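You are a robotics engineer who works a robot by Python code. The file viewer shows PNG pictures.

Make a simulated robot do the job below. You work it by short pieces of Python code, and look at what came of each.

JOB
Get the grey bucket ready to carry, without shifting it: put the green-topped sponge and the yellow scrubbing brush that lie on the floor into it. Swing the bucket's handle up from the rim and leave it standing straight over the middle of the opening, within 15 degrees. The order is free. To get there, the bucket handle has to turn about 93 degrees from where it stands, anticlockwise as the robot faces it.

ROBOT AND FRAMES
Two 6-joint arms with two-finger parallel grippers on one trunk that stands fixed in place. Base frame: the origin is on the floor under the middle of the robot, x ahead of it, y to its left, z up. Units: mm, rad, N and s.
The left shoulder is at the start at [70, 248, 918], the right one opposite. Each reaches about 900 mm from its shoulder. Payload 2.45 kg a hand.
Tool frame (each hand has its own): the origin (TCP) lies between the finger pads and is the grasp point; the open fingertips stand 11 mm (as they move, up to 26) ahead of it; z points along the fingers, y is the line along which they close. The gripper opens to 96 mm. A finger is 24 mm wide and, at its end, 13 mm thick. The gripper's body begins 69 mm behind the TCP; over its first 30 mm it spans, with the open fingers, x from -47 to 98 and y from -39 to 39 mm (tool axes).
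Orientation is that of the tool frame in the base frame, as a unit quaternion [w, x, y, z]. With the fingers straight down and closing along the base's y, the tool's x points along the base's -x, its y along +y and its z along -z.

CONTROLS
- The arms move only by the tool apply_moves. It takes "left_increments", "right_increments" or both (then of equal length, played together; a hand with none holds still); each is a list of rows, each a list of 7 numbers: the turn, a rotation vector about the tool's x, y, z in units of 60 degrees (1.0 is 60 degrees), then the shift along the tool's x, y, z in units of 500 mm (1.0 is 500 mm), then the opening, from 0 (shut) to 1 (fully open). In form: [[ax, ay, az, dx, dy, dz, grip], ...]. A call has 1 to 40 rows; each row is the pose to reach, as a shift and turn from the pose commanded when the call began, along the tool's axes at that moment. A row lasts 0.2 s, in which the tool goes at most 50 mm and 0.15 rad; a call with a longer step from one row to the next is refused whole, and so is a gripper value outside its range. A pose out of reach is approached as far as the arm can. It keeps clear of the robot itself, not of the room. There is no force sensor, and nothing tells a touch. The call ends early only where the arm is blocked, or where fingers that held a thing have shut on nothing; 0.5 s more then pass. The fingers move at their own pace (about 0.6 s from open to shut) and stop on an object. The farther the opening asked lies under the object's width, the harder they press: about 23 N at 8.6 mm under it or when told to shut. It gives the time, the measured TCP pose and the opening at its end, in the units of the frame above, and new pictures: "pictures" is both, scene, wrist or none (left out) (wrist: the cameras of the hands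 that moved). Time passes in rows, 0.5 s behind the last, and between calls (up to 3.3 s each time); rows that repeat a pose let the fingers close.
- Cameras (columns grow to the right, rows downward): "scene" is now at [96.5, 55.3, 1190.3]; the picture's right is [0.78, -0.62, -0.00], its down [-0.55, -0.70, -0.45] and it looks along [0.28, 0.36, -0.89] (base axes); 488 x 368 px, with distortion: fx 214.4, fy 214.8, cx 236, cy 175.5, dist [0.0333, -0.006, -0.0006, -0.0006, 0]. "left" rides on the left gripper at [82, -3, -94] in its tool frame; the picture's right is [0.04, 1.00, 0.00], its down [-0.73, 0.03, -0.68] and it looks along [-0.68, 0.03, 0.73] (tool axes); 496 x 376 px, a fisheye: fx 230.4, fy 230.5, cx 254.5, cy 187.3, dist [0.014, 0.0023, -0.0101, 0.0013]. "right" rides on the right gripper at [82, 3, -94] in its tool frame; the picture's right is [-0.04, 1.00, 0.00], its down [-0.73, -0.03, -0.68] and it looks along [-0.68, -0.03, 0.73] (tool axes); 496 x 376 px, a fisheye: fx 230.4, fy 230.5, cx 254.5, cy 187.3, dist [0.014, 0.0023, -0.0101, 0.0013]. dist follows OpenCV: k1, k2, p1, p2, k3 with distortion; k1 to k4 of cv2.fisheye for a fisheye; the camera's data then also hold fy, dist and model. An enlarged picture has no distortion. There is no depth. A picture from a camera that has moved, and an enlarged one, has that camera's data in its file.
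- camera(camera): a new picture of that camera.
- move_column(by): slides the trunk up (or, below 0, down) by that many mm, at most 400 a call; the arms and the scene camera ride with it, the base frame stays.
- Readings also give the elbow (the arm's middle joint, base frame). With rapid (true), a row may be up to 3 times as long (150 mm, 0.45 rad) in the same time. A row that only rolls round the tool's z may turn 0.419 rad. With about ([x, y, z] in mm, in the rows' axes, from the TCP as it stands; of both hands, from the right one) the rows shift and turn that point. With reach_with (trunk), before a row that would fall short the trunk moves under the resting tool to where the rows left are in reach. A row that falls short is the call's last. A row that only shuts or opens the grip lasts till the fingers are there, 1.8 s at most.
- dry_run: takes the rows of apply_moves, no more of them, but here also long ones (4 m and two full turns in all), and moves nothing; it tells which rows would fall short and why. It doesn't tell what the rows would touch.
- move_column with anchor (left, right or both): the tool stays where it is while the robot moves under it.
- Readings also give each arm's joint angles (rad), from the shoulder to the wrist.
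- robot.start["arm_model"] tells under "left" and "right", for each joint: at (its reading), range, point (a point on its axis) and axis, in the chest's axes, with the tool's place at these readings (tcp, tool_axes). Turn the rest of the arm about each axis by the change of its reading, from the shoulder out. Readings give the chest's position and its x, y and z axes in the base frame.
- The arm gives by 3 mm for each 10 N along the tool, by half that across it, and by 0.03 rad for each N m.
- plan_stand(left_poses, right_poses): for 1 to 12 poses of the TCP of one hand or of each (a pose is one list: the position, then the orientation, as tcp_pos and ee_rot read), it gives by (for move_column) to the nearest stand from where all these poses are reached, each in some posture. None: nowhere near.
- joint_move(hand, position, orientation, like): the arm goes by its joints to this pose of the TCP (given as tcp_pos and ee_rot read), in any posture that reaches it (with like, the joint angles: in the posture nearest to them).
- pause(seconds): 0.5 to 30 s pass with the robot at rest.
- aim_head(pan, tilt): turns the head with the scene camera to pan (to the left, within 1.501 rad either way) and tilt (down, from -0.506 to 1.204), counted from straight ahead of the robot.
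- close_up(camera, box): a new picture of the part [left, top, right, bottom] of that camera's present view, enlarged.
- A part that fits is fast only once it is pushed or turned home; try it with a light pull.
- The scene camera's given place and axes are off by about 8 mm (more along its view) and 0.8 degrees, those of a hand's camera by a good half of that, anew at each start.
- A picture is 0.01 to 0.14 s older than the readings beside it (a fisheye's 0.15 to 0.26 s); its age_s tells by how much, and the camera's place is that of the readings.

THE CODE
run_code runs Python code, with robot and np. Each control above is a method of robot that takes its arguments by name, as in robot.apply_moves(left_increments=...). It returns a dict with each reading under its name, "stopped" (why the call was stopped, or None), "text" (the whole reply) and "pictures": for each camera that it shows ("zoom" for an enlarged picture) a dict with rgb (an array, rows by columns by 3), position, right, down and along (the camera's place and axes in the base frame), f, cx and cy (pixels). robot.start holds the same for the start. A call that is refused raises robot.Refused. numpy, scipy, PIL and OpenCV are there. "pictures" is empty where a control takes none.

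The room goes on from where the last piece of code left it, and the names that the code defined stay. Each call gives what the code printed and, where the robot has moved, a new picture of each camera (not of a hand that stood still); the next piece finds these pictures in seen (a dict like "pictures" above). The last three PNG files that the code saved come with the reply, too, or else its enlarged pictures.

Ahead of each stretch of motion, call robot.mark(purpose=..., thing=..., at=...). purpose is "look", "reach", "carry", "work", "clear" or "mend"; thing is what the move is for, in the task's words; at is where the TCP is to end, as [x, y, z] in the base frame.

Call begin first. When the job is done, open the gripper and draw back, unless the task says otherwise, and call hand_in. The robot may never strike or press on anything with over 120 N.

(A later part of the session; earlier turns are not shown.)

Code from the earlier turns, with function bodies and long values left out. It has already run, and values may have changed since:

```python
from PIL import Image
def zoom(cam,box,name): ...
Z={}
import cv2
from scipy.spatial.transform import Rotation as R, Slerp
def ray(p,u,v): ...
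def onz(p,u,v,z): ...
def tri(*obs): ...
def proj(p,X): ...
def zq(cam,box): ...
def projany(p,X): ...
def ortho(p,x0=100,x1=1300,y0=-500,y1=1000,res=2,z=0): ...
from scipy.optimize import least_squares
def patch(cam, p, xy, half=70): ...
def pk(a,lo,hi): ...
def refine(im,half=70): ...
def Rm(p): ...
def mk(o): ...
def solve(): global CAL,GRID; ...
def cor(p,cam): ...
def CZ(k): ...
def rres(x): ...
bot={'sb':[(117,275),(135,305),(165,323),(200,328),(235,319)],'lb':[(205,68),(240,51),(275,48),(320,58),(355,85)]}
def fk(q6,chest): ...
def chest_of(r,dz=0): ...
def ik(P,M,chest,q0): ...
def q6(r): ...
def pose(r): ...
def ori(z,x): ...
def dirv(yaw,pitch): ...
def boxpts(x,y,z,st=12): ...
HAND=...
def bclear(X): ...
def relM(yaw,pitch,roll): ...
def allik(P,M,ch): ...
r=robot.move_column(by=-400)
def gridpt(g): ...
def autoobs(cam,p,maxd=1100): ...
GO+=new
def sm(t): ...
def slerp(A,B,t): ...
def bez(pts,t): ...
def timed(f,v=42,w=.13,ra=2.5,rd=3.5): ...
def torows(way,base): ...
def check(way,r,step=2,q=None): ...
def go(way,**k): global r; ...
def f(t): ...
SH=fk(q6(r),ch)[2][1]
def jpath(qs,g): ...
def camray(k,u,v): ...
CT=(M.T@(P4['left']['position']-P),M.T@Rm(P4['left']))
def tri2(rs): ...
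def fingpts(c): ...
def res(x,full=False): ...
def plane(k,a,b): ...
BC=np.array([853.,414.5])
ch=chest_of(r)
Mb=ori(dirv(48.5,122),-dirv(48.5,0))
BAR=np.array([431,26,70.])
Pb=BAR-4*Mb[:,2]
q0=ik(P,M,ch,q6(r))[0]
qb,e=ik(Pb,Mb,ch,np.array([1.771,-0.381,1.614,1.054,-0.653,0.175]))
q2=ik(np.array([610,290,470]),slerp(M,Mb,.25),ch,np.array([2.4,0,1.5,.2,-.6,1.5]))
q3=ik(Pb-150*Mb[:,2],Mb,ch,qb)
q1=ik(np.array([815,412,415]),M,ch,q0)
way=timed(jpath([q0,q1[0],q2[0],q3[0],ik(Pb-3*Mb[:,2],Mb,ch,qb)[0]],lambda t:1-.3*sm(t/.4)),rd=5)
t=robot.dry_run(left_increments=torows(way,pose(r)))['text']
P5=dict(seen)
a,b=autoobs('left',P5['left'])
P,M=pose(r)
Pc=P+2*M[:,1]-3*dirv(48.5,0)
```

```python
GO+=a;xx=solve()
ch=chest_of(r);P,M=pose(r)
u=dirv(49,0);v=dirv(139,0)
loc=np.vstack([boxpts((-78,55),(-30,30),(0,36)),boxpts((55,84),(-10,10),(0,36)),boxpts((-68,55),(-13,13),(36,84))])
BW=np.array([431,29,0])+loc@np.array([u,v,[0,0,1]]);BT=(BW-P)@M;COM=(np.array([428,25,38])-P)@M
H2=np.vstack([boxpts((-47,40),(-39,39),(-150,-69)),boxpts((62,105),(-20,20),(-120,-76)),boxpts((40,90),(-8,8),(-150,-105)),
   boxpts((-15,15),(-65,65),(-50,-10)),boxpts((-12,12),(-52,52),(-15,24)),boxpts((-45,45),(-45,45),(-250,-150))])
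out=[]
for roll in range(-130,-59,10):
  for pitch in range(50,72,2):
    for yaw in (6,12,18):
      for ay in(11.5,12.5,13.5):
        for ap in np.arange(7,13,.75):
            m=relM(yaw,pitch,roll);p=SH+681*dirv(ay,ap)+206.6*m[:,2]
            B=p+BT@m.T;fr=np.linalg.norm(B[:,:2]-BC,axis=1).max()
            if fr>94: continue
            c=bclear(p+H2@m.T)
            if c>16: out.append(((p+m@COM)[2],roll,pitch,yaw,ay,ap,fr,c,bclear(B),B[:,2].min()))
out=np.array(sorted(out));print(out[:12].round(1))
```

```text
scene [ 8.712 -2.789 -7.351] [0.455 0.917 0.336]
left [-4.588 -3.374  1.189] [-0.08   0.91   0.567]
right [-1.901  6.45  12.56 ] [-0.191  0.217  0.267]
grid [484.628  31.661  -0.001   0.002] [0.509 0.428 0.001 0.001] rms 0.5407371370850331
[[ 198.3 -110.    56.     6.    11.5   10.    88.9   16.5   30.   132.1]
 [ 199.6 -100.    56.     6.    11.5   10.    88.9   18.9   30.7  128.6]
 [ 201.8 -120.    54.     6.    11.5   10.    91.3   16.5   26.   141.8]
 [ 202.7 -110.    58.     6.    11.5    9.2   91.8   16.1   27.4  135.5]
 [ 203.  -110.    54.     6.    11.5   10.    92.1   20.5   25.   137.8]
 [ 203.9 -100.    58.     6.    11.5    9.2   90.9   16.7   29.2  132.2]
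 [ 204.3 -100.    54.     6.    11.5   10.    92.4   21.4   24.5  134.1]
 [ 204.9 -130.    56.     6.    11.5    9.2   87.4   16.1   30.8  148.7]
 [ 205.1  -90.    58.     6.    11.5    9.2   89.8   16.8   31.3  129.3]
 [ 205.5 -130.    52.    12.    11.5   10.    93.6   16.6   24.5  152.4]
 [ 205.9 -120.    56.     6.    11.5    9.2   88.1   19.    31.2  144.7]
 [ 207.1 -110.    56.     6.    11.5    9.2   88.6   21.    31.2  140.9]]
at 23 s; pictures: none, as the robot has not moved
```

```python
Mr=relM(6,56,-100);Pr=SH+681*dirv(11.6,10)+206.6*Mr[:,2]
q0=ik(P,M,ch,q6(r))[0];qr=ik(Pr,Mr,ch,np.array([1.67,.218,.6,0,-.46,2]))
q1=ik(P+[45,50,160],M,ch,q0)
q2=ik(np.array([590,290,560]),slerp(M,Mr,.8),ch,np.array([2.6,0.2,1.7,0,-.5,1.5]))
q3=ik(np.array([825,402,480]),Mr,ch,qr[0]);print(Pr,q1,q2,q3,qr)
way=timed(jpath([q0,q1[0],q2[0],q3[0],qr[0]],.15),rd=5)
check(way,r,2)
cb=[round(bclear(p+BT@m.T)) for p,m,g in way];chd=[round(bclear(p+H2@m.T)) for p,m,g in way];print(cb,chd,[round((p+BT@m.T)[:,2].min()) for p,m,g in way])
t=robot.dry_run(left_increments=torows(way,pose(r)))['text'];print(t)
if 'every row' in t and min(cb)>=24 and min(chd)>=16:
    robot.mark(purpose='carry',thing='yellow scrubbing brush',at=Pr.tolist())
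    go(way)
```

```text
[841.146 393.431 228.066] (array([ 2.119, -0.241,  1.709,  0.799, -0.895,  0.368]), np.float64(4.1504080995801514e-13)) (array([ 2.833,  0.186,  1.742, -0.043, -0.647,  1.578]), np.float64(3.921068783019817e-13)) (array([ 2.08 ,  0.225,  0.657, -0.05 , -0.822,  1.644]), np.float64(4.291937761697378e-13)) (array([ 1.618,  0.203,  0.488,  0.095, -0.539,  1.579]), np.float64(2.7523703217236995e-13))
0 [436.  32.  80.] [ 1.77 -0.34  1.58  1.02 -0.69  0.21] err 0.0 dq 0.03 clr 246 g 0.15
2 [467.  55. 132.] [ 1.89 -0.3   1.62  0.92 -0.74  0.31] err 0.0 dq 0.08 clr 226 g 0.15
4 [509.  88. 196.] [ 2.04 -0.23  1.63  0.78 -0.76  0.47] err 0.0 dq 0.09 clr 219 g 0.15
6 [551. 124. 257.] [ 2.17 -0.15  1.62  0.63 -0.77  0.66] err 0.0 dq 0.10 clr 204 g 0.15
8 [596. 162. 316.] [ 2.26 -0.07  1.56  0.48 -0.77  0.87] err 0.0 dq 0.10 clr 181 g 0.15
10 [645. 204. 369.] [ 2.32  0.01  1.46  0.33 -0.76  1.08] err 0.0 dq 0.10 clr 149 g 0.15
12 [699. 252. 410.] [ 2.31  0.08  1.32  0.2  -0.74  1.27] err 0.0 dq 0.10 clr 140 g 0.15
14 [758. 307. 430.] [ 2.24  0.15  1.1   0.09 -0.72  1.44] err 0.0 dq 0.11 clr 121 g 0.15
16 [813. 360. 403.] [ 2.05  0.19  0.84  0.04 -0.69  1.56] err 0.0 dq 0.14 clr 88 g 0.15
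18 [841. 388. 331.] [ 1.84  0.21  0.62  0.04 -0.64  1.59] err 0.0 dq 0.11 clr 45 g 0.15
20 [845. 394. 265.] [ 1.69  0.21  0.52  0.07 -0.58  1.59] err 0.0 dq 0.06 clr 18 g 0.15
22 [842. 394. 232.] [ 1.63  0.2   0.49  0.09 -0.54  1.58] err 0.0 dq 0.02 clr 12 g 0.15
23 [841. 393. 228.] [ 1.62  0.2   0.49  0.09 -0.54  1.58] err 0.0 dq 0.01 clr 11 g 0.15
[376, 360, 330, 290, 252, 215, 181, 146, 118, 99, 88, 89, 90, 82, 64, 52, 48, 46, 39, 34, 32, 31, 30, 30] [246, 236, 226, 221, 219, 214, 204, 190, 181, 170, 149, 138, 136, 131, 119, 108, 91, 73, 53, 38, 26, 24, 21, 19] [7, 27, 56, 86, 115, 143, 170, 196, 221, 246, 269, 290, 308, 321, 327, 322, 302, 270, 232, 195, 166, 145, 133, 129]
every row is in reach
stopped None tcp [841.6 393.1 226.1] err [ 0.454 -0.331 -1.966] [-0.006  0.002 -0.005] w 25.1 [ 1.658  0.204  0.564  0.098 -0.501  1.567] [2.4, 0.3, 517.2]
at 28 s; pictures: scene, left
```

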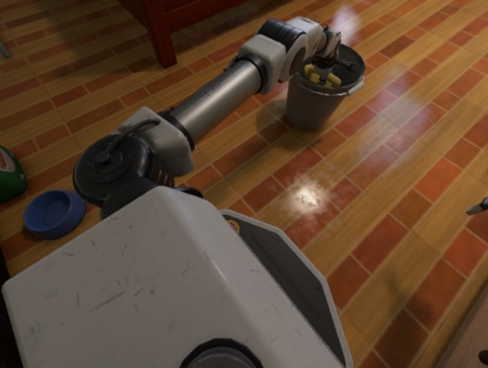

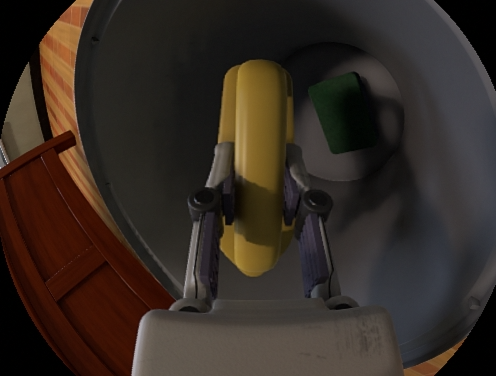

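```python
P,M=pose(r)
robot.mark(purpose='clear',thing='yellow scrubbing brush',at=P.tolist())
go([(P,M,.75)])
```

```text
stopped None tcp [840.1 392.6 227.6] err [-1.5 -0.5  1.5] [ 0.005 -0.002  0.003] w 71.5 [ 1.662  0.204  0.574  0.091 -0.489  1.571] [2.3, 0.3, 517.2]
at 29 s; pictures: scene, left
```

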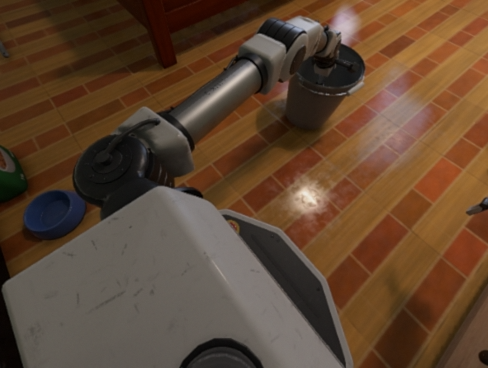

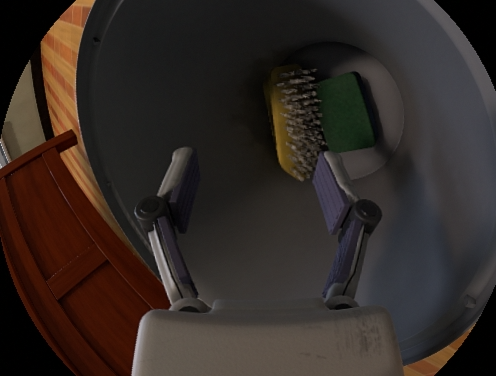

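```python
P6=dict(seen)
def show(k,pts=None,sc=2,gam=.6,name=None):
    im=(255*(Z[k]['rgb']/255)**gam).astype('uint8');im=cv2.resize(im,None,fx=sc,fy=sc,interpolation=cv2.INTER_CUBIC)
    if pts is not None:
        for u_,v_ in proj(CZ(k),pts):
            if abs(u_)<3000 and abs(v_)<3000: cv2.circle(im,(int(round((u_+.5)*sc-.5)),int(round((v_+.5)*sc-.5))),2,(0,255,255),-1)
    Image.fromarray(im).save((name or k)+'.png')
Z['sb3']=zq('scene',[278,55,372,135])
ga=tri((CZ('sg'),287/2,599/2),(CZ('rg'),588/2,263/2));print(ga)
gb=tri((CZ('sg'),597/2,362/2),(CZ('rg'),249/2,797/2));print(gb)
pv=tri((CZ('sb'),145,216),(CZ('rb2'),490,67),(CZ('lp'),642/2,462/2));print(pv)
rim2={'lp':[(20/2,770/2),(200/2,668/2),(400/2,614/2),(600/2,596/2),(800/2,610/2),(960/2,648/2)],
 'sg':[(10/2,492/2),(200/2,471/2),(400/2,397/2),(550/2,272/2),(630/2,120/2)],
 'rg':[(441/2,960/2),(490/2,800/2),(600/2,615/2),(750/2,437/2),(950/2,245/2)]}
so=least_squares(lambda x:[np.linalg.norm(onz(CZ(k),u,v,x[2])[:2]-x[:2])-x[3] for k in rim2 for u,v in rim2[k]],[850,415,270,135]);print(so.x,so.fun);RIM=so.x
so=least_squares(lambda x:[np.linalg.norm(onz(CZ(k),u,v,0)[:2]-x[:2])-x[2] for k in bot for u,v in bot[k]],[840,420,100]);print(so.x);BOT=so.x
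an=np.linspace(0,2*np.pi,48,endpoint=False)
MP=np.vstack([np.c_[RIM[0]+RIM[3]*np.cos(an),RIM[1]+RIM[3]*np.sin(an),an*0+RIM[2]],np.c_[BOT[0]+BOT[2]*np.cos(an),BOT[1]+BOT[2]*np.sin(an),an*0],ga[0],gb[0],pv[0]])
show('sb3',MP);show('sb',MP);show('lb',MP)
```

```text
(array([811.882, 270.941, 237.139]), [0.6, 0.6])
(array([892.89 , 269.436, 239.108]), [0.7, 0.7])
(array([708.662, 416.694, 247.421]), [0.6, 1.9, 1.9])
[855.167 414.98  263.779 135.494] [ 2.252  0.803  0.19   0.273  0.222 -0.776 -1.761 -1.644 -0.682  0.019  0.259 -0.453  0.82   0.989  0.137 -0.648]
[853.72  414.879 101.766]
at 29 s; pictures: sb3.png, sb.png, lb.png
```

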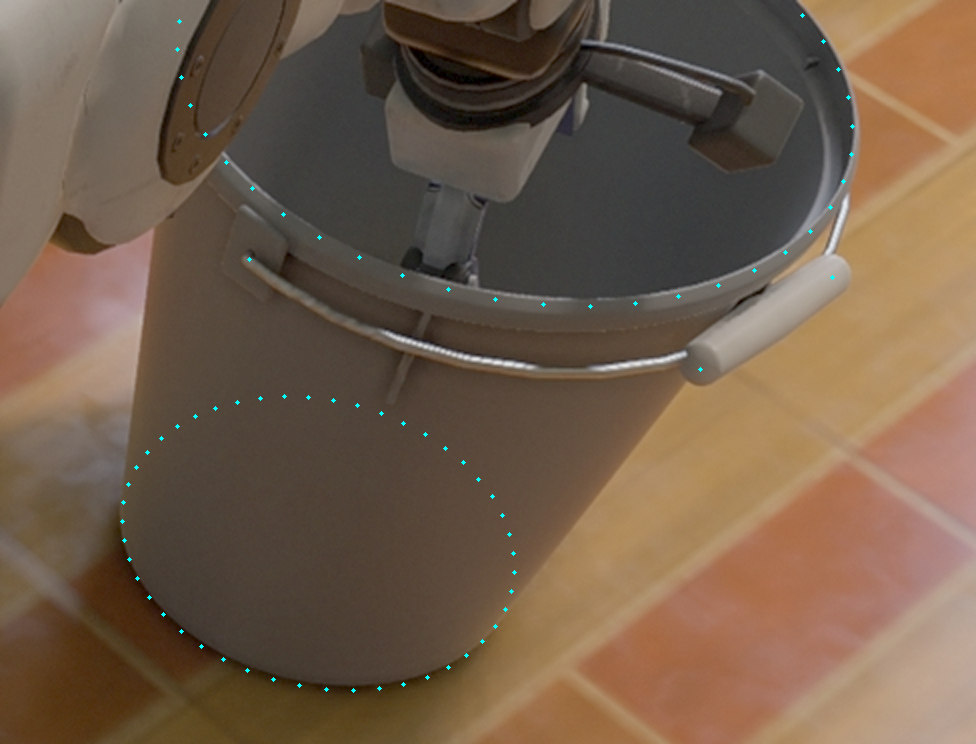

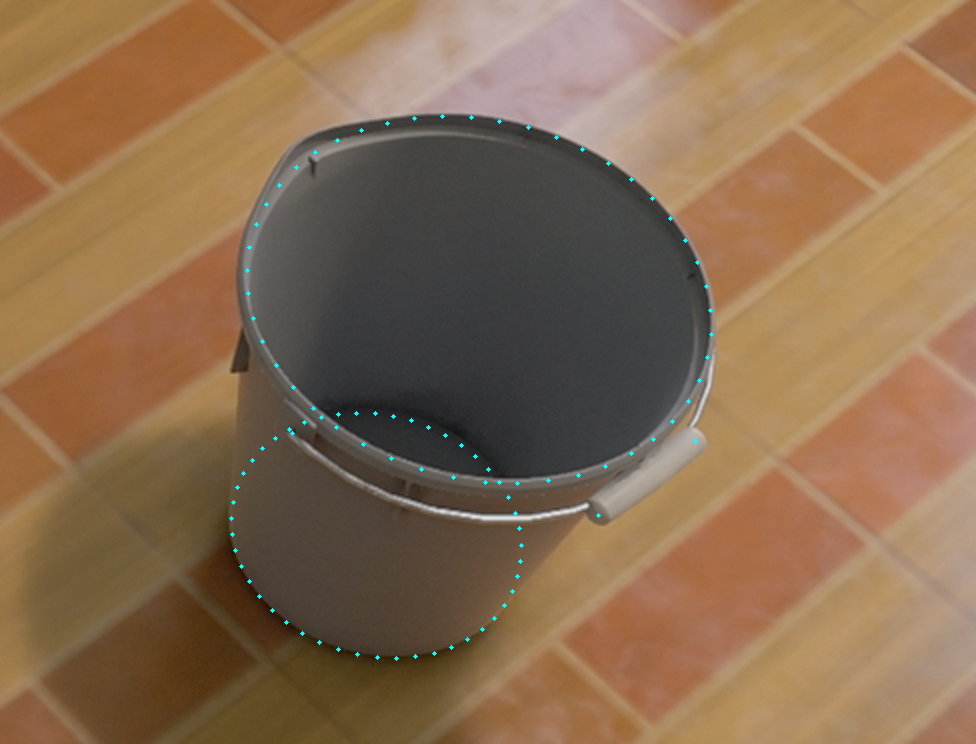

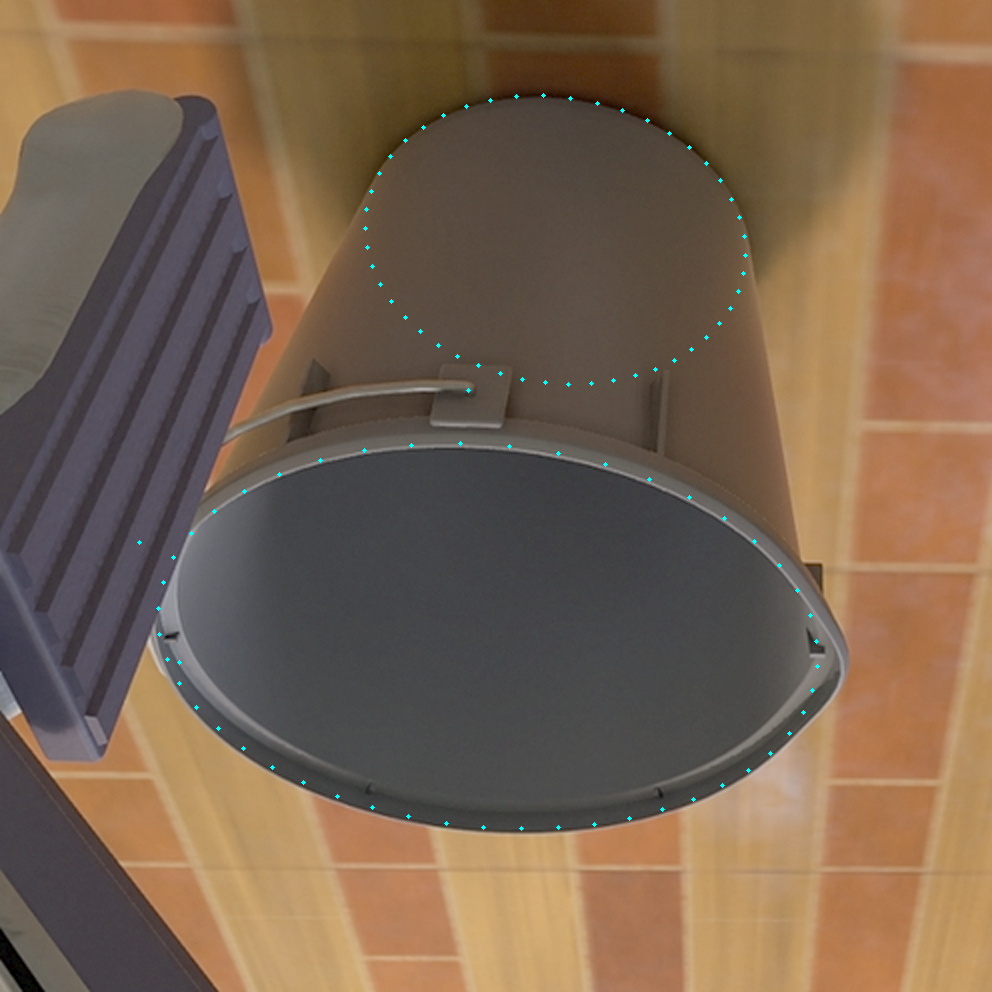

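```python
BC=np.array([853.7,415.]);HG=np.array([853.7,415,247.]);AX=dirv(-.7,0)
ch=chest_of(r);P,M=pose(r)
Mh=ori(dirv(3,0),[0,-1,0]);Ph=np.array([802.,264.3,240.5])
Ppre=Ph+[-32,-5,0]
q0=ik(P,M,ch,q6(r))[0];qh=ik(Ppre,Mh,ch,np.array([1.64,-.04,1.23,.2,1.17,1.48]))
q1=ik(np.array([850,398,390]),slerp(M,Mh,.2),ch,q0)
q2=ik(np.array([735,255,420]),slerp(M,Mh,.8),ch,np.array([2.2,0,1.6,.1,.5,1.5]))
q3=ik(np.array([735,235,260]),Mh,ch,qh[0]);print(q0,q1,q2,q3,qh)
for q in(q1,q2):
    d=q[0][3]-.08;q[0][3]-=d;q[0][5]+=d
way=timed(jpath([q0,q1[0],q2[0],q3[0],qh[0]],lambda t:.75-.28*sm(t/.5)),v=38,w=.12,rd=5)
check(way,r,1);print([round(bclear(p+H2@m.T)) for p,m,g in way])
print(robot.dry_run(left_increments=torows(way,pose(r)))['text'])
q=qh[0]
for a in(0,20,40,60,80,93):
  for lag in(0,15):
    q,e=ik(HG+R.from_rotvec(-AX*np.radians(a)).apply(Ph-HG),R.from_rotvec(-AX*np.radians(a-lag)).as_matrix()@Mh,ch,q);print(a,lag,q,round(e,1))
```

```text
[ 1.632  0.204  0.518  0.094 -0.523  1.575] (array([ 2.003,  0.227,  0.87 ,  0.012, -0.337,  1.557]), np.float64(4.841180065213158e-13)) (array([ 2.26 , -0.023,  1.844,  0.107,  0.962,  1.577]), np.float64(6.131047131837226e-12)) (array([ 1.77 , -0.058,  1.59 ,  0.111,  1.393,  1.564]), np.float64(8.58073844453877e-14)) (array([1.688, 0.003, 1.4  , 0.052, 1.284, 1.557]), np.float64(5.339271258838824e-12))
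0 [842. 393. 235.] [ 1.65  0.2   0.53  0.09 -0.51  1.57] err 0.0 dq 0.04 clr 11 g 0.75
1 [847. 391. 256.] [ 1.7   0.2   0.59  0.09 -0.47  1.56] err 0.0 dq 0.06 clr 17 g 0.74
2 [853. 382. 288.] [ 1.79  0.2   0.72  0.09 -0.36  1.55] err 0.0 dq 0.13 clr 20 g 0.71
3 [855. 362. 315.] [ 1.89  0.17  0.9   0.09 -0.16  1.54] err 0.0 dq 0.20 clr 22 g 0.65
4 [850. 340. 330.] [1.95 0.14 1.07 0.09 0.06 1.55] err 0.0 dq 0.22 clr 13 g 0.58
5 [840. 319. 336.] [1.99 0.11 1.22 0.09 0.28 1.55] err 0.0 dq 0.22 clr 9 g 0.52
6 [825. 299. 336.] [2.   0.07 1.35 0.09 0.51 1.56] err 0.0 dq 0.23 clr 1 g 0.48
7 [807. 281. 330.] [1.99 0.04 1.45 0.09 0.74 1.56] err 0.0 dq 0.23 clr 2 g 0.47
8 [787. 265. 316.] [1.95 0.01 1.53 0.09 0.97 1.57] err 0.0 dq 0.23 clr 5 g 0.47
9 [770. 254. 293.] [ 1.87 -0.02  1.55  0.08  1.16  1.57] err 0.0 dq 0.20 clr 16 g 0.47
10 [762. 250. 269.] [ 1.79 -0.02  1.51  0.08  1.27  1.56] err 0.0 dq 0.10 clr 20 g 0.47
11 [763. 253. 251.] [ 1.73 -0.01  1.46  0.07  1.3   1.56] err 0.0 dq 0.06 clr 17 g 0.47
12 [768. 257. 242.] [ 1.7  -0.    1.42  0.06  1.29  1.56] err 0.0 dq 0.04 clr 11 g 0.47
13 [770. 259. 240.] [1.69 0.   1.4  0.05 1.28 1.56] err 0.0 dq 0.02 clr 9 g 0.47
[20, 25, 29, 31, 21, 15, 9, 2, 7, 14, 18, 15, 9, 8]
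every row is in reach
0 0 [1.648 0.012 1.247 0.043 1.172 1.554] 0.0
0 15 [1.639 0.013 1.238 0.04  1.188 1.294] 0.0
20 0 [1.794 0.03  1.378 0.021 1.135 1.905] 0.0
20 15 [1.785 0.028 1.372 0.027 1.154 1.642] 0.0
40 0 [ 1.915  0.092  1.459 -0.055  1.075  2.262] 0.0
40 15 [ 1.908  0.088  1.455 -0.04   1.093  1.996] 0.0
60 0 [ 2.     0.193  1.484 -0.179  1.002  2.626] 0.0
60 15 [ 1.996  0.186  1.484 -0.156  1.016  2.356] 0.0
80 0 [ 2.042  0.31   1.456 -0.329  0.929  3.002] 1.7
80 15 [ 2.039  0.305  1.456 -0.31   0.936  2.738] 0.0
93 0 [ 2.078  0.338  1.483 -0.218  0.891  3.002] 39.4
93 15 [ 2.041  0.38   1.411 -0.417  0.892  3.002] 1.0
at 29 s; pictures: scene
```

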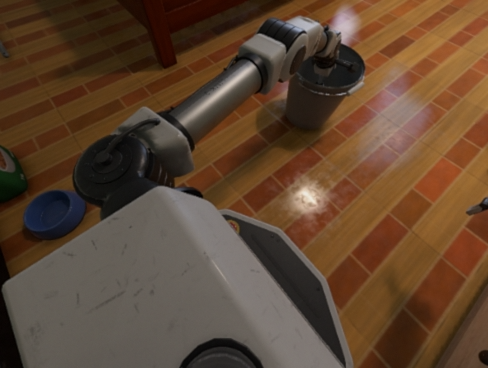

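```python
def handpts(g):
    w=48*g
    return np.vstack([boxpts((-47,40),(-39,39),(-150,-69)),boxpts((62,105),(-20,20),(-120,-76)),boxpts((40,90),(-8,8),(-150,-105)),
   boxpts((-15,15),(-w-28,w+28),(-60,-8)),boxpts((-12,12),(-w-14,w+14),(-15,24)),boxpts((-45,45),(-45,45),(-250,-150))])
q1=ik(np.array([845,402,400]),slerp(M,Mh,.15),ch,q0)
q2=ik(np.array([725,250,480]),slerp(M,Mh,.7),ch,np.array([2.2,0,1.6,.1,.5,1.5]))
q3=ik(np.array([715,220,270]),Mh,ch,qh[0])
for q in(q1,q2):
    d=q[0][3]-.08;q[0][3]-=d;q[0][5]+=d
way=timed(jpath([q0,q1[0],q2[0],q3[0],qh[0]],lambda t:.75-.28*sm(t/.5)),v=34,w=.11,rd=5)
check(way,r,1);cl=[round(bclear(p+handpts(g)@m.T)) for p,m,g in way];print(cl)
t=robot.dry_run(left_increments=torows(way,pose(r)))['text'];print(t)
if 'every row' in t and min(cl[:-3])>=18:
    robot.mark(purpose='reach',thing="bucket's handle",at=Ph.tolist())
    go(way)
    Z['lh']=zq('left',[150,80,370,280]);show('lh',MP)
```

```text
0 [841. 393. 234.] [ 1.65  0.2   0.53  0.09 -0.52  1.57] err 0.0 dq 0.04 clr 11 g 0.75
1 [845. 392. 254.] [ 1.69  0.21  0.57  0.09 -0.5   1.56] err 0.0 dq 0.05 clr 16 g 0.75
2 [850. 385. 285.] [ 1.77  0.2   0.66  0.09 -0.44  1.55] err 0.0 dq 0.09 clr 20 g 0.73
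3 [853. 371. 315.] [ 1.86  0.19  0.79  0.09 -0.34  1.55] err 0.0 dq 0.12 clr 29 g 0.69
4 [853. 351. 341.] [ 1.95  0.16  0.94  0.09 -0.19  1.55] err 0.0 dq 0.15 clr 32 g 0.63
5 [846. 326. 359.] [2.02 0.12 1.11 0.09 0.02 1.56] err 0.0 dq 0.20 clr 32 g 0.57
6 [834. 303. 367.] [2.07 0.09 1.26 0.09 0.23 1.57] err 0.0 dq 0.21 clr 34 g 0.51
7 [820. 284. 366.] [2.08 0.05 1.39 0.1  0.45 1.58] err 0.0 dq 0.22 clr 31 g 0.48
8 [803. 267. 358.] [2.07 0.01 1.5  0.1  0.67 1.58] err 0.0 dq 0.22 clr 24 g 0.47
9 [786. 254. 341.] [ 2.02 -0.02  1.57  0.1   0.89  1.58] err 0.0 dq 0.22 clr 25 g 0.47
10 [769. 244. 314.] [ 1.94 -0.04  1.59  0.1   1.1   1.58] err 0.0 dq 0.21 clr 27 g 0.47
11 [760. 241. 286.] [ 1.84 -0.04  1.56  0.1   1.24  1.58] err 0.0 dq 0.13 clr 29 g 0.47
12 [759. 245. 263.] [ 1.77 -0.03  1.51  0.08  1.29  1.57] err 0.0 dq 0.08 clr 26 g 0.47
13 [763. 251. 248.] [ 1.72 -0.02  1.45  0.07  1.3   1.56] err 0.0 dq 0.06 clr 18 g 0.47
14 [768. 257. 242.] [ 1.69 -0.    1.41  0.06  1.29  1.56] err 0.0 dq 0.04 clr 11 g 0.47
15 [770. 259. 240.] [1.69 0.   1.4  0.05 1.28 1.56] err 0.0 dq 0.01 clr 9 g 0.47
[16, 20, 31, 41, 44, 47, 52, 52, 45, 35, 32, 28, 24, 16, 10, 8]
every row is in reach
at 29 s; pictures: scene
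```

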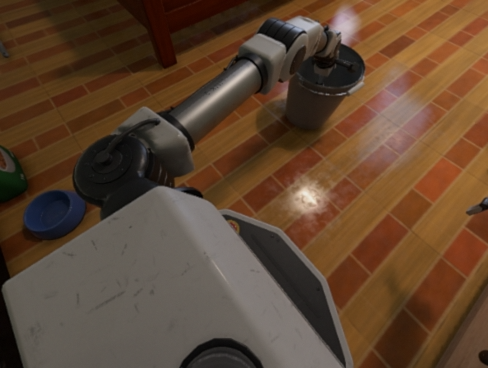

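```python
robot.mark(purpose='reach',thing="bucket's handle",at=Ph.tolist())
go(way)
Z['lh']=zq('left',[150,80,370,280]);show('lh',MP)
```

```text
stopped None tcp [769.4 260.1 239.8] err [-0.6  0.8 -0.7] [-0.001 -0.001  0.001] w 45.8 [ 1.695 -0.002  1.417  0.059  1.299  1.557] [2.2, 0.0, 517.2]
at 33 s; pictures: scene, left, lh.png
```

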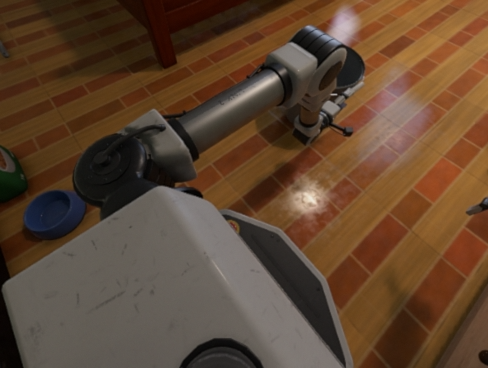

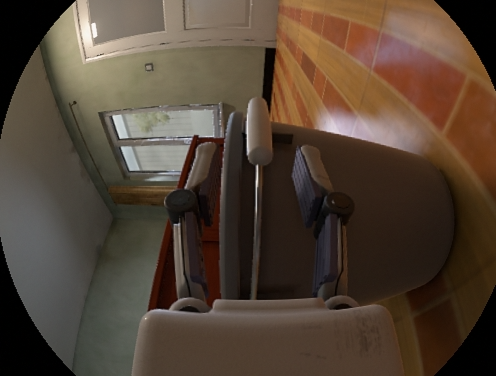

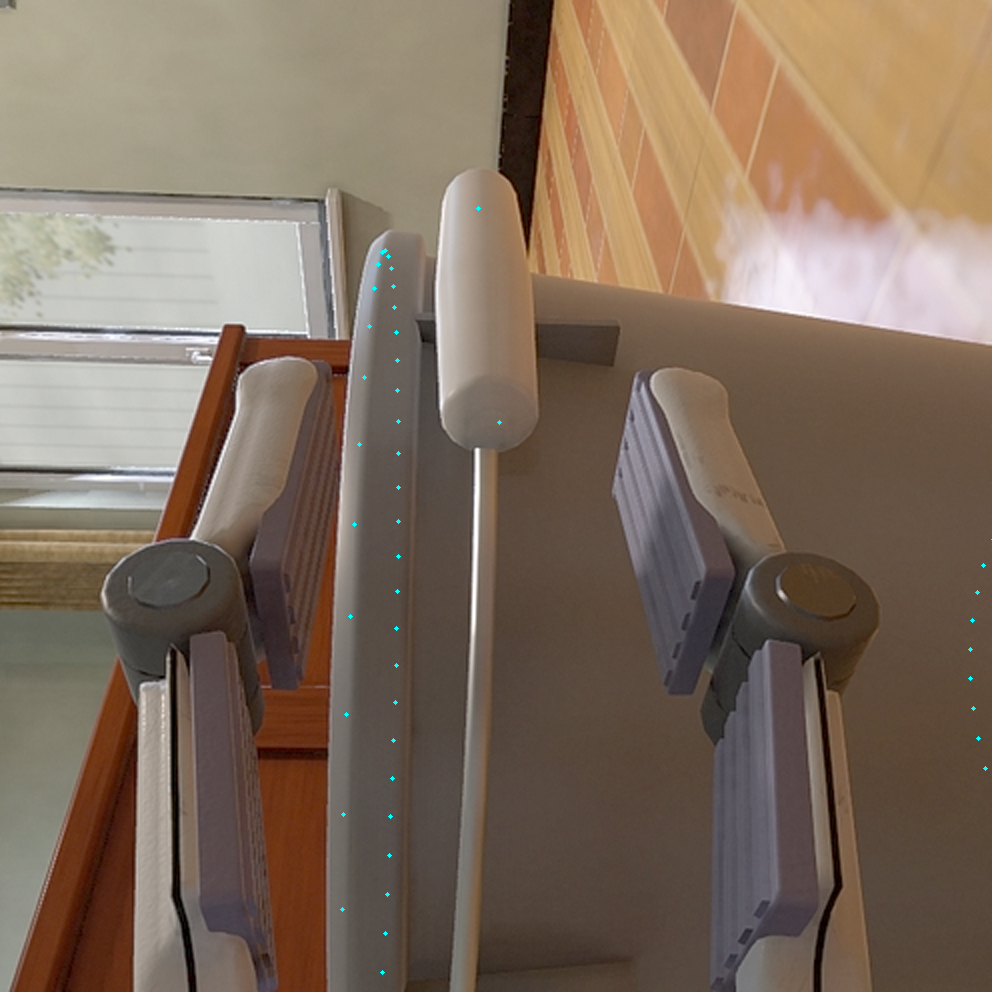

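```python
P,M=pose(r)
print(tri((CZ('lh'),489/2,412/2),(CZ('sg'),287/2,599/2),(CZ('rg'),588/2,263/2),(CZ('sb3'),700/2,366/2)))
print(tri((CZ('lh'),489/2,412/2),(CZ('sb3'),700/2,366/2)))
o,d=ray(CZ('lh'),395/2,231/2);d2=d[:2]/np.linalg.norm(d[:2]);w=BC-o[:2];print('rim tangent radius',w[0]*d2[1]-w[1]*d2[0],o[:2]+d2*(w@d2))
print('cam in tool',M.T@(o-P),np.array([82,-3,-94.])+CT[1]@CAL['left'][:3])
def intool(k,u,v,y):
    c=CAL['left'];o=np.array([82,-3,-94.])+CT[1]@c[:3];d=CT[1]@R.from_rotvec(c[3:]).apply(camray(k,u,v)[3]);return o+d*(y-o[1])/d[1]
for uv in[(640,373),(612,492),(670,694),(708,570)]: print(intool('lh',uv[0]/2,uv[1]/2,22.9))
pc=CZ('lh');print('dia end',99/2/pc['f']*((ga[0]-o)@pc['along']),'mid',95/2/pc['f']*((ga[0]+[40,0,0]-o)@pc['along']))
```

```text
(array([811.597, 270.316, 238.484]), [1.4, 0.6, 1.1, 1.0])
(array([812.693, 270.757, 238.492]), [1.1, 1.1])
rim tangent radius -141.15733085829063 [918.309 289.497]
cam in tool [ 86.288 -10.055 -89.45 ] [ 83.497  -7.651 -90.843]
[12.475 22.9   21.427]
[-12.727  22.9    23.866]
[ -6.6    22.9   -22.931]
[ 15.195  22.9   -22.45 ]
dia end 18.094161956566175 mid 20.34181201021256
at 33 s; pictures: none, as the robot has not moved
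```

```python
low={'sb3':[(320,270),(440,311),(560,331),(680,321),(740,298)],'sg':[(20,550),(200,525),(330,482)],'rg':[(355,940),(400,785),(490,630),(600,480),(760,310),(950,140)],'lp':[(150,622),(350,553),(520,526),(760,535),(950,575)]}
so=least_squares(lambda x:[np.linalg.norm(onz(CZ(k),u/2,v/2,x[2])[:2]-x[:2])-x[3] for k in low for u,v in low[k]],[850,415,255,135]);print(so.x,so.fun)
so=least_squares(lambda x:[np.linalg.norm(onz(CZ(k),u/2,v/2,x[0])[:2]-BC)-x[1] for k in low for u,v in low[k]],[255,135]);print(so.x)
for o in (CZ('lh')['position'],P+M@np.array([83.5,-7.65,-90.8])):
    d=ray(CZ('lh'),395/2,231/2)[1];d2=d[:2]/np.linalg.norm(d[:2]);w=BC-o[:2];print('rim',w[0]*d2[1]-w[1]*d2[0])
    d=ray(CZ('lh'),480/2,169/2)[1];print('far outer edge',o+d*(894-o[0])/d[0])
    for v_ in(375,450):
        d=ray(CZ('lh'),489/2,v_/2)[1];print('near edge',o+d*(812-o[0])/d[0])
```

```text
[857.38  417.665 255.331 143.893] [-0.542 -2.615 -0.776 -0.24  -1.76  -0.111 -0.748 -0.928 -0.649  1.234  1.115  1.34   0.54  -0.177  1.819  1.667  1.92   0.373 -1.461]
[255.734 140.731]
rim -141.15733085829063
far outer edge [894.    260.438 239.074]
near edge [812.    260.896 239.612]
near edge [812.    278.039 238.486]
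rim -138.06466857135558
far outer edge [894.    263.799 236.589]
near edge [812.    264.681 237.083]
near edge [812.    282.025 235.944]
at 33 s; pictures: none, as the robot has not moved
```

```python
P,M=pose(r);Ph=P+[28.5,4.3,-1.5]
robot.mark(purpose='reach',thing="bucket's handle",at=Ph.tolist())
way=[(P+(Ph-P)*t,M,g) for t,g in[(.2,.47),(.6,.42),(.9,.36),(1,.31),(1,23/96)]]
go(way)
Z['lh2']=zq('left',[190,90,330,230]);show('lh2')
Z['sh2']=zq('scene',[320,65,380,115]);show('sh2')
```

```text
stopped None tcp [800.7 265.4 236.9] err [ 2.8  1.  -1.4] [0.001 0.003 0.001] w 22.5 [1.653 0.009 1.269 0.051 1.19  1.553] [2.2, 0.0, 517.2]
at 35 s; pictures: scene, left, lh2.png, sh2.png
```

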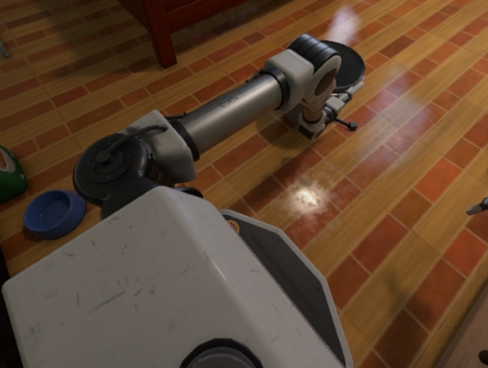

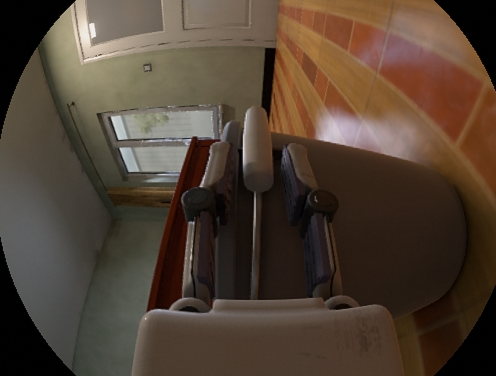

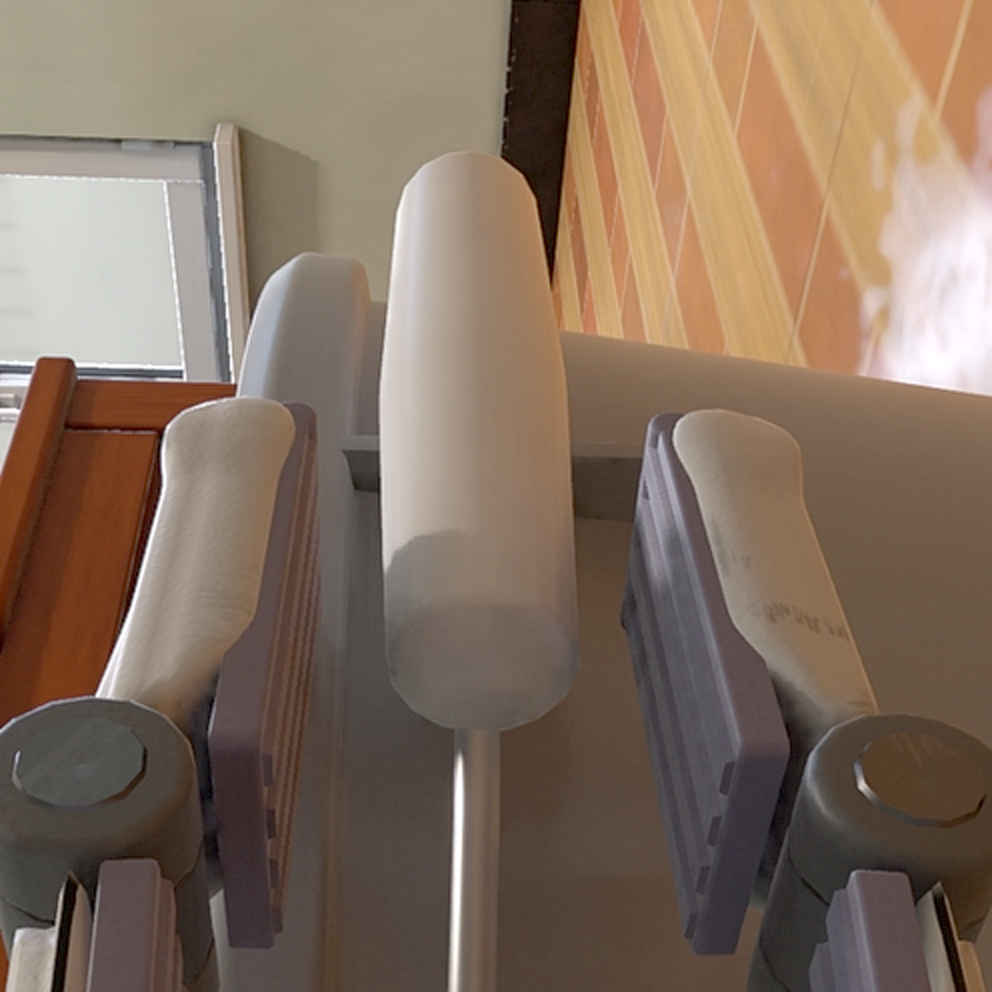

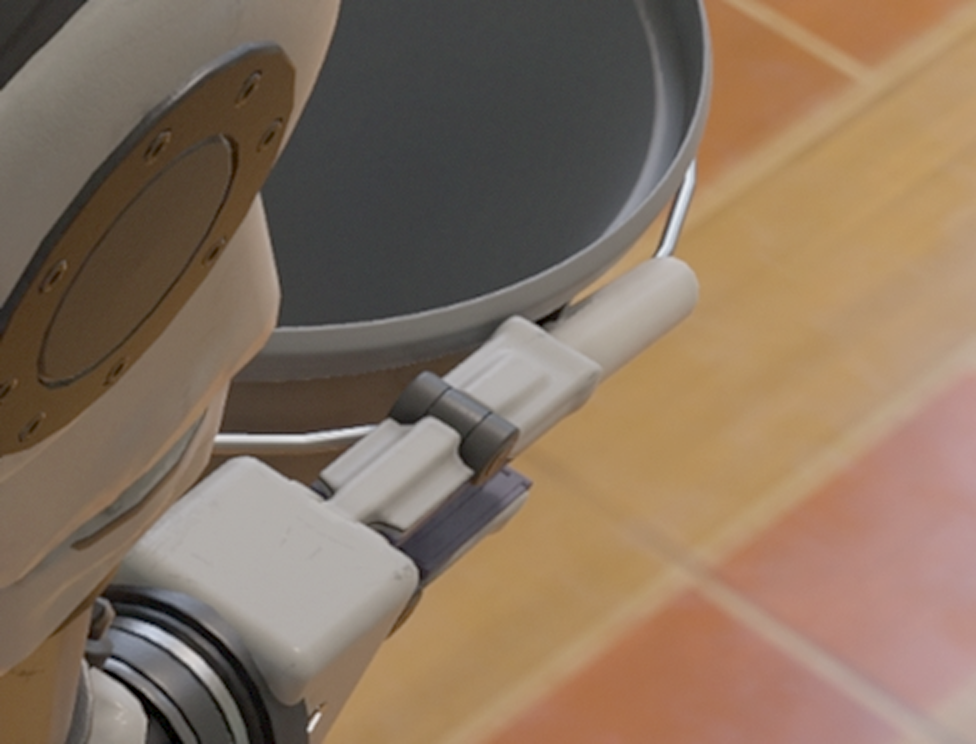

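```python
rr=robot.camera(camera='left');print(rr['text'])
Z['lh3']=zq('left',[190,90,330,230]);show('lh3')
Z['sh3']=zq('scene',[335,75,370,105]);show('sh3')
P,M=pose(r)
for k in('lh2','lh3'): print(k,Z[k]['position']-M@np.array([82,-3,-94.]))
def toolray(k,u,v):
    c=CAL['left'];return np.array([82,-3,-94.])+CT[1]@c[:3],CT[1]@R.from_rotvec(c[3:]).apply(camray(k,u,v)[3])
o,d=toolray('lh2',484/2,664/2);dc=camray('lh2',484/2,664/2)[3]
print('end centre in tool',o+d*(18.0*Z['lh2']['f']/(190/2))/dc[2])
print(tri((CZ('lh2'),484/2,664/2),(CZ('sb3'),700/2,366/2)))
```

```text
taken
lh2 [800.832 263.553 239.117]
lh3 [800.832 263.553 239.117]
end centre in tool [-9.878  0.708 14.494]
(array([811.782, 271.454, 238.155]), [0.1, 0.1])
at 35 s; pictures: lh3.png, sh3.png
```

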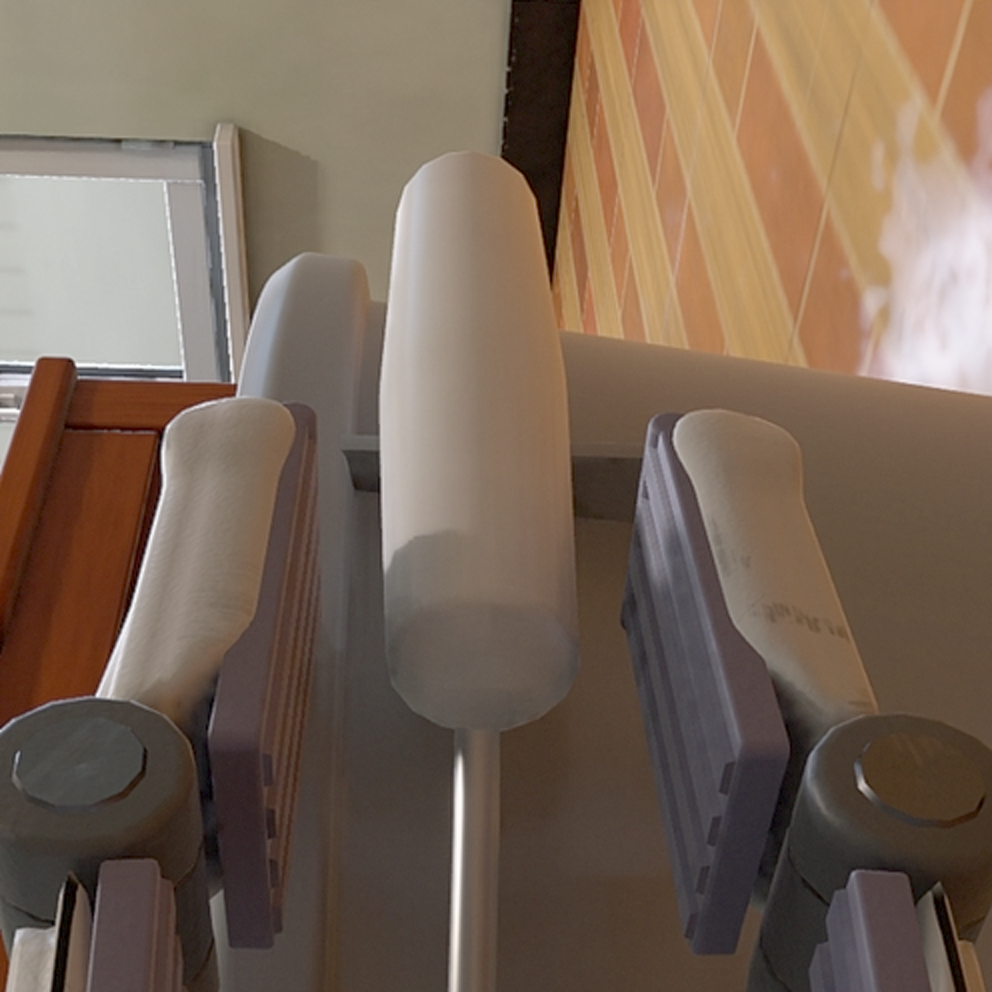

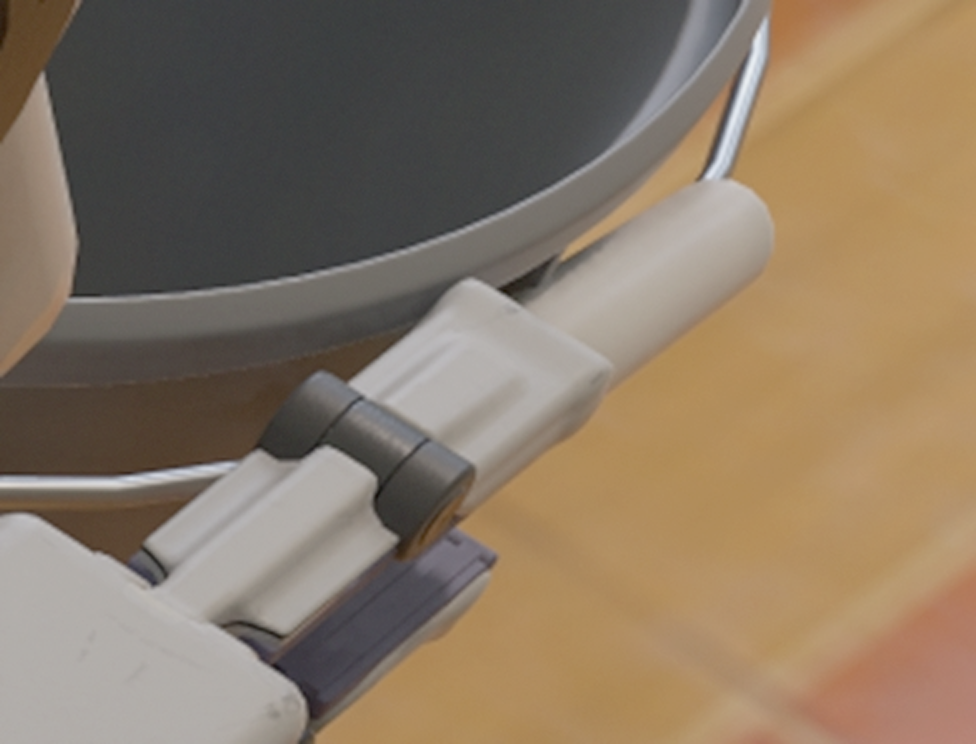

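```python
for n,uv in [('up inner top',(468,278)),('up outer top',(611,367)),('low outer pad',(497,560))]:
    o,d=ray(CZ('sh3'),uv[0]/2,uv[1]/2);print(n,[o+d*(x-o[0])/d[0] for x in(822,825,828)])
print(tri((CZ('sh3'),611/2,367/2),(CZ('lh3'),185/2+18,412/2)),tri((CZ('sh3'),497/2,560/2),(CZ('lh3'),652/2-18,416/2)))
print([np.linalg.norm(onz(CZ('sh3'),u/2,v/2,255.7)[:2]-BC) for u,v in[(50,388),(200,376),(380,339),(520,277),(580,238)]])
d=ray(CZ('lh3'),320/2,252/2)[1];o=CZ('lh3')['position'];d2=d[:2]/np.linalg.norm(d[:2]);w=BC-o[:2];print('rim',w[0]*d2[1]-w[1]*d2[0])
```

```text
up inner top [array([822.   , 277.345, 263.914]), array([825.   , 278.304, 261.686]), array([828.   , 279.263, 259.458])]
up outer top [array([822.   , 253.188, 264.718]), array([825.   , 254.047, 262.494]), array([828.   , 254.905, 260.269])]
low outer pad [array([822.   , 252.401, 230.271]), array([825.   , 253.256, 227.903]), array([828.   , 254.111, 225.535])]
(array([825.399, 254.127, 262.225]), [0.0, 0.0]) (array([826.197, 253.732, 226.812]), [0.2, 0.2])
[np.float64(140.1438468073208), np.float64(139.7733055839051), np.float64(140.0797403422604), np.float64(139.48047212068658), np.float64(139.18099483400286)]
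rim -140.01402924569
at 35 s; pictures: none, as the robot has not moved
```

```python
Pt=np.array([800.2,264.8,238.1]);Mt=slerp(pose(r)[1],Mh,.5);RP=np.array([818,270.8,238.4]);AEND=94.2
def arc(a,g=23/96):
    Ra=R.from_rotvec(-AX*np.radians(a)).as_matrix()
    lag=21*np.clip((a-24)/(AEND-24),0,1)
    Rl=R.from_rotvec(-AX*np.radians(a-lag)).as_matrix()
    k1=sm(a/3);k2=sm((a-25)/35)
    off=np.array([-2.5*k1+4.5*k2,-1.8*k1+5.5*k2,0])
    return HG+Ra@(RP-HG)+Rl@(Pt+off-RP),Rl@Mt,g
full=[arc(a) for a in np.linspace(0,AEND,20)[1:]]
check(full,r,3);t=robot.dry_run(left_increments=torows(full,(Pt,Mt)))['text'];print(t);assert 'every row' in t
way=[arc(a) for a in(1.5,5,9,13,17,20.5,22.5)]
robot.mark(purpose='work',thing="bucket's handle",at=arc(AEND)[0].tolist())
r=robot.apply_moves(left_increments=torows(way,(Pt,Mt)));print(r['stopped'],pose(r)[0],way[-1][0],r['left_gripper_width'],q6(r))
Z['lh4']=zq('left',[170,70,350,250]);show('lh4')
Z['sh4']=zq('scene',[285,35,385,135]);show('sh4',MP)
```

```text
0 [798. 263. 251.] [1.69 0.01 1.3  0.05 1.18 1.64] err 0.0 dq 0.09 clr 4 g 0.24
3 [798. 269. 290.] [1.79 0.03 1.39 0.03 1.15 1.9 ] err 0.0 dq 0.09 clr 5 g 0.24
6 [799. 286. 326.] [ 1.88  0.07  1.45 -0.02  1.11  2.11] err 0.0 dq 0.06 clr 11 g 0.24
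9 [802. 312. 354.] [ 1.95  0.13  1.47 -0.1   1.05  2.3 ] err 0.0 dq 0.06 clr 26 g 0.24
12 [803. 344. 376.] [ 2.    0.21  1.48 -0.19  1.    2.49] err 0.0 dq 0.07 clr 48 g 0.24
15 [804. 379. 390.] [ 2.03  0.29  1.45 -0.3   0.95  2.7 ] err 0.0 dq 0.07 clr 64 g 0.24
18 [804. 417. 394.] [ 2.03  0.38  1.4  -0.41  0.9   2.92] err 0.0 dq 0.08 clr 72 g 0.24
every row is in reach
None [796.2 269.4 295.8] [797.8   271.215 297.203] 23.0 [1.82  0.024 1.431 0.028 1.159 1.948]
at 37 s; pictures: scene, left, lh4.png, sh4.png
```

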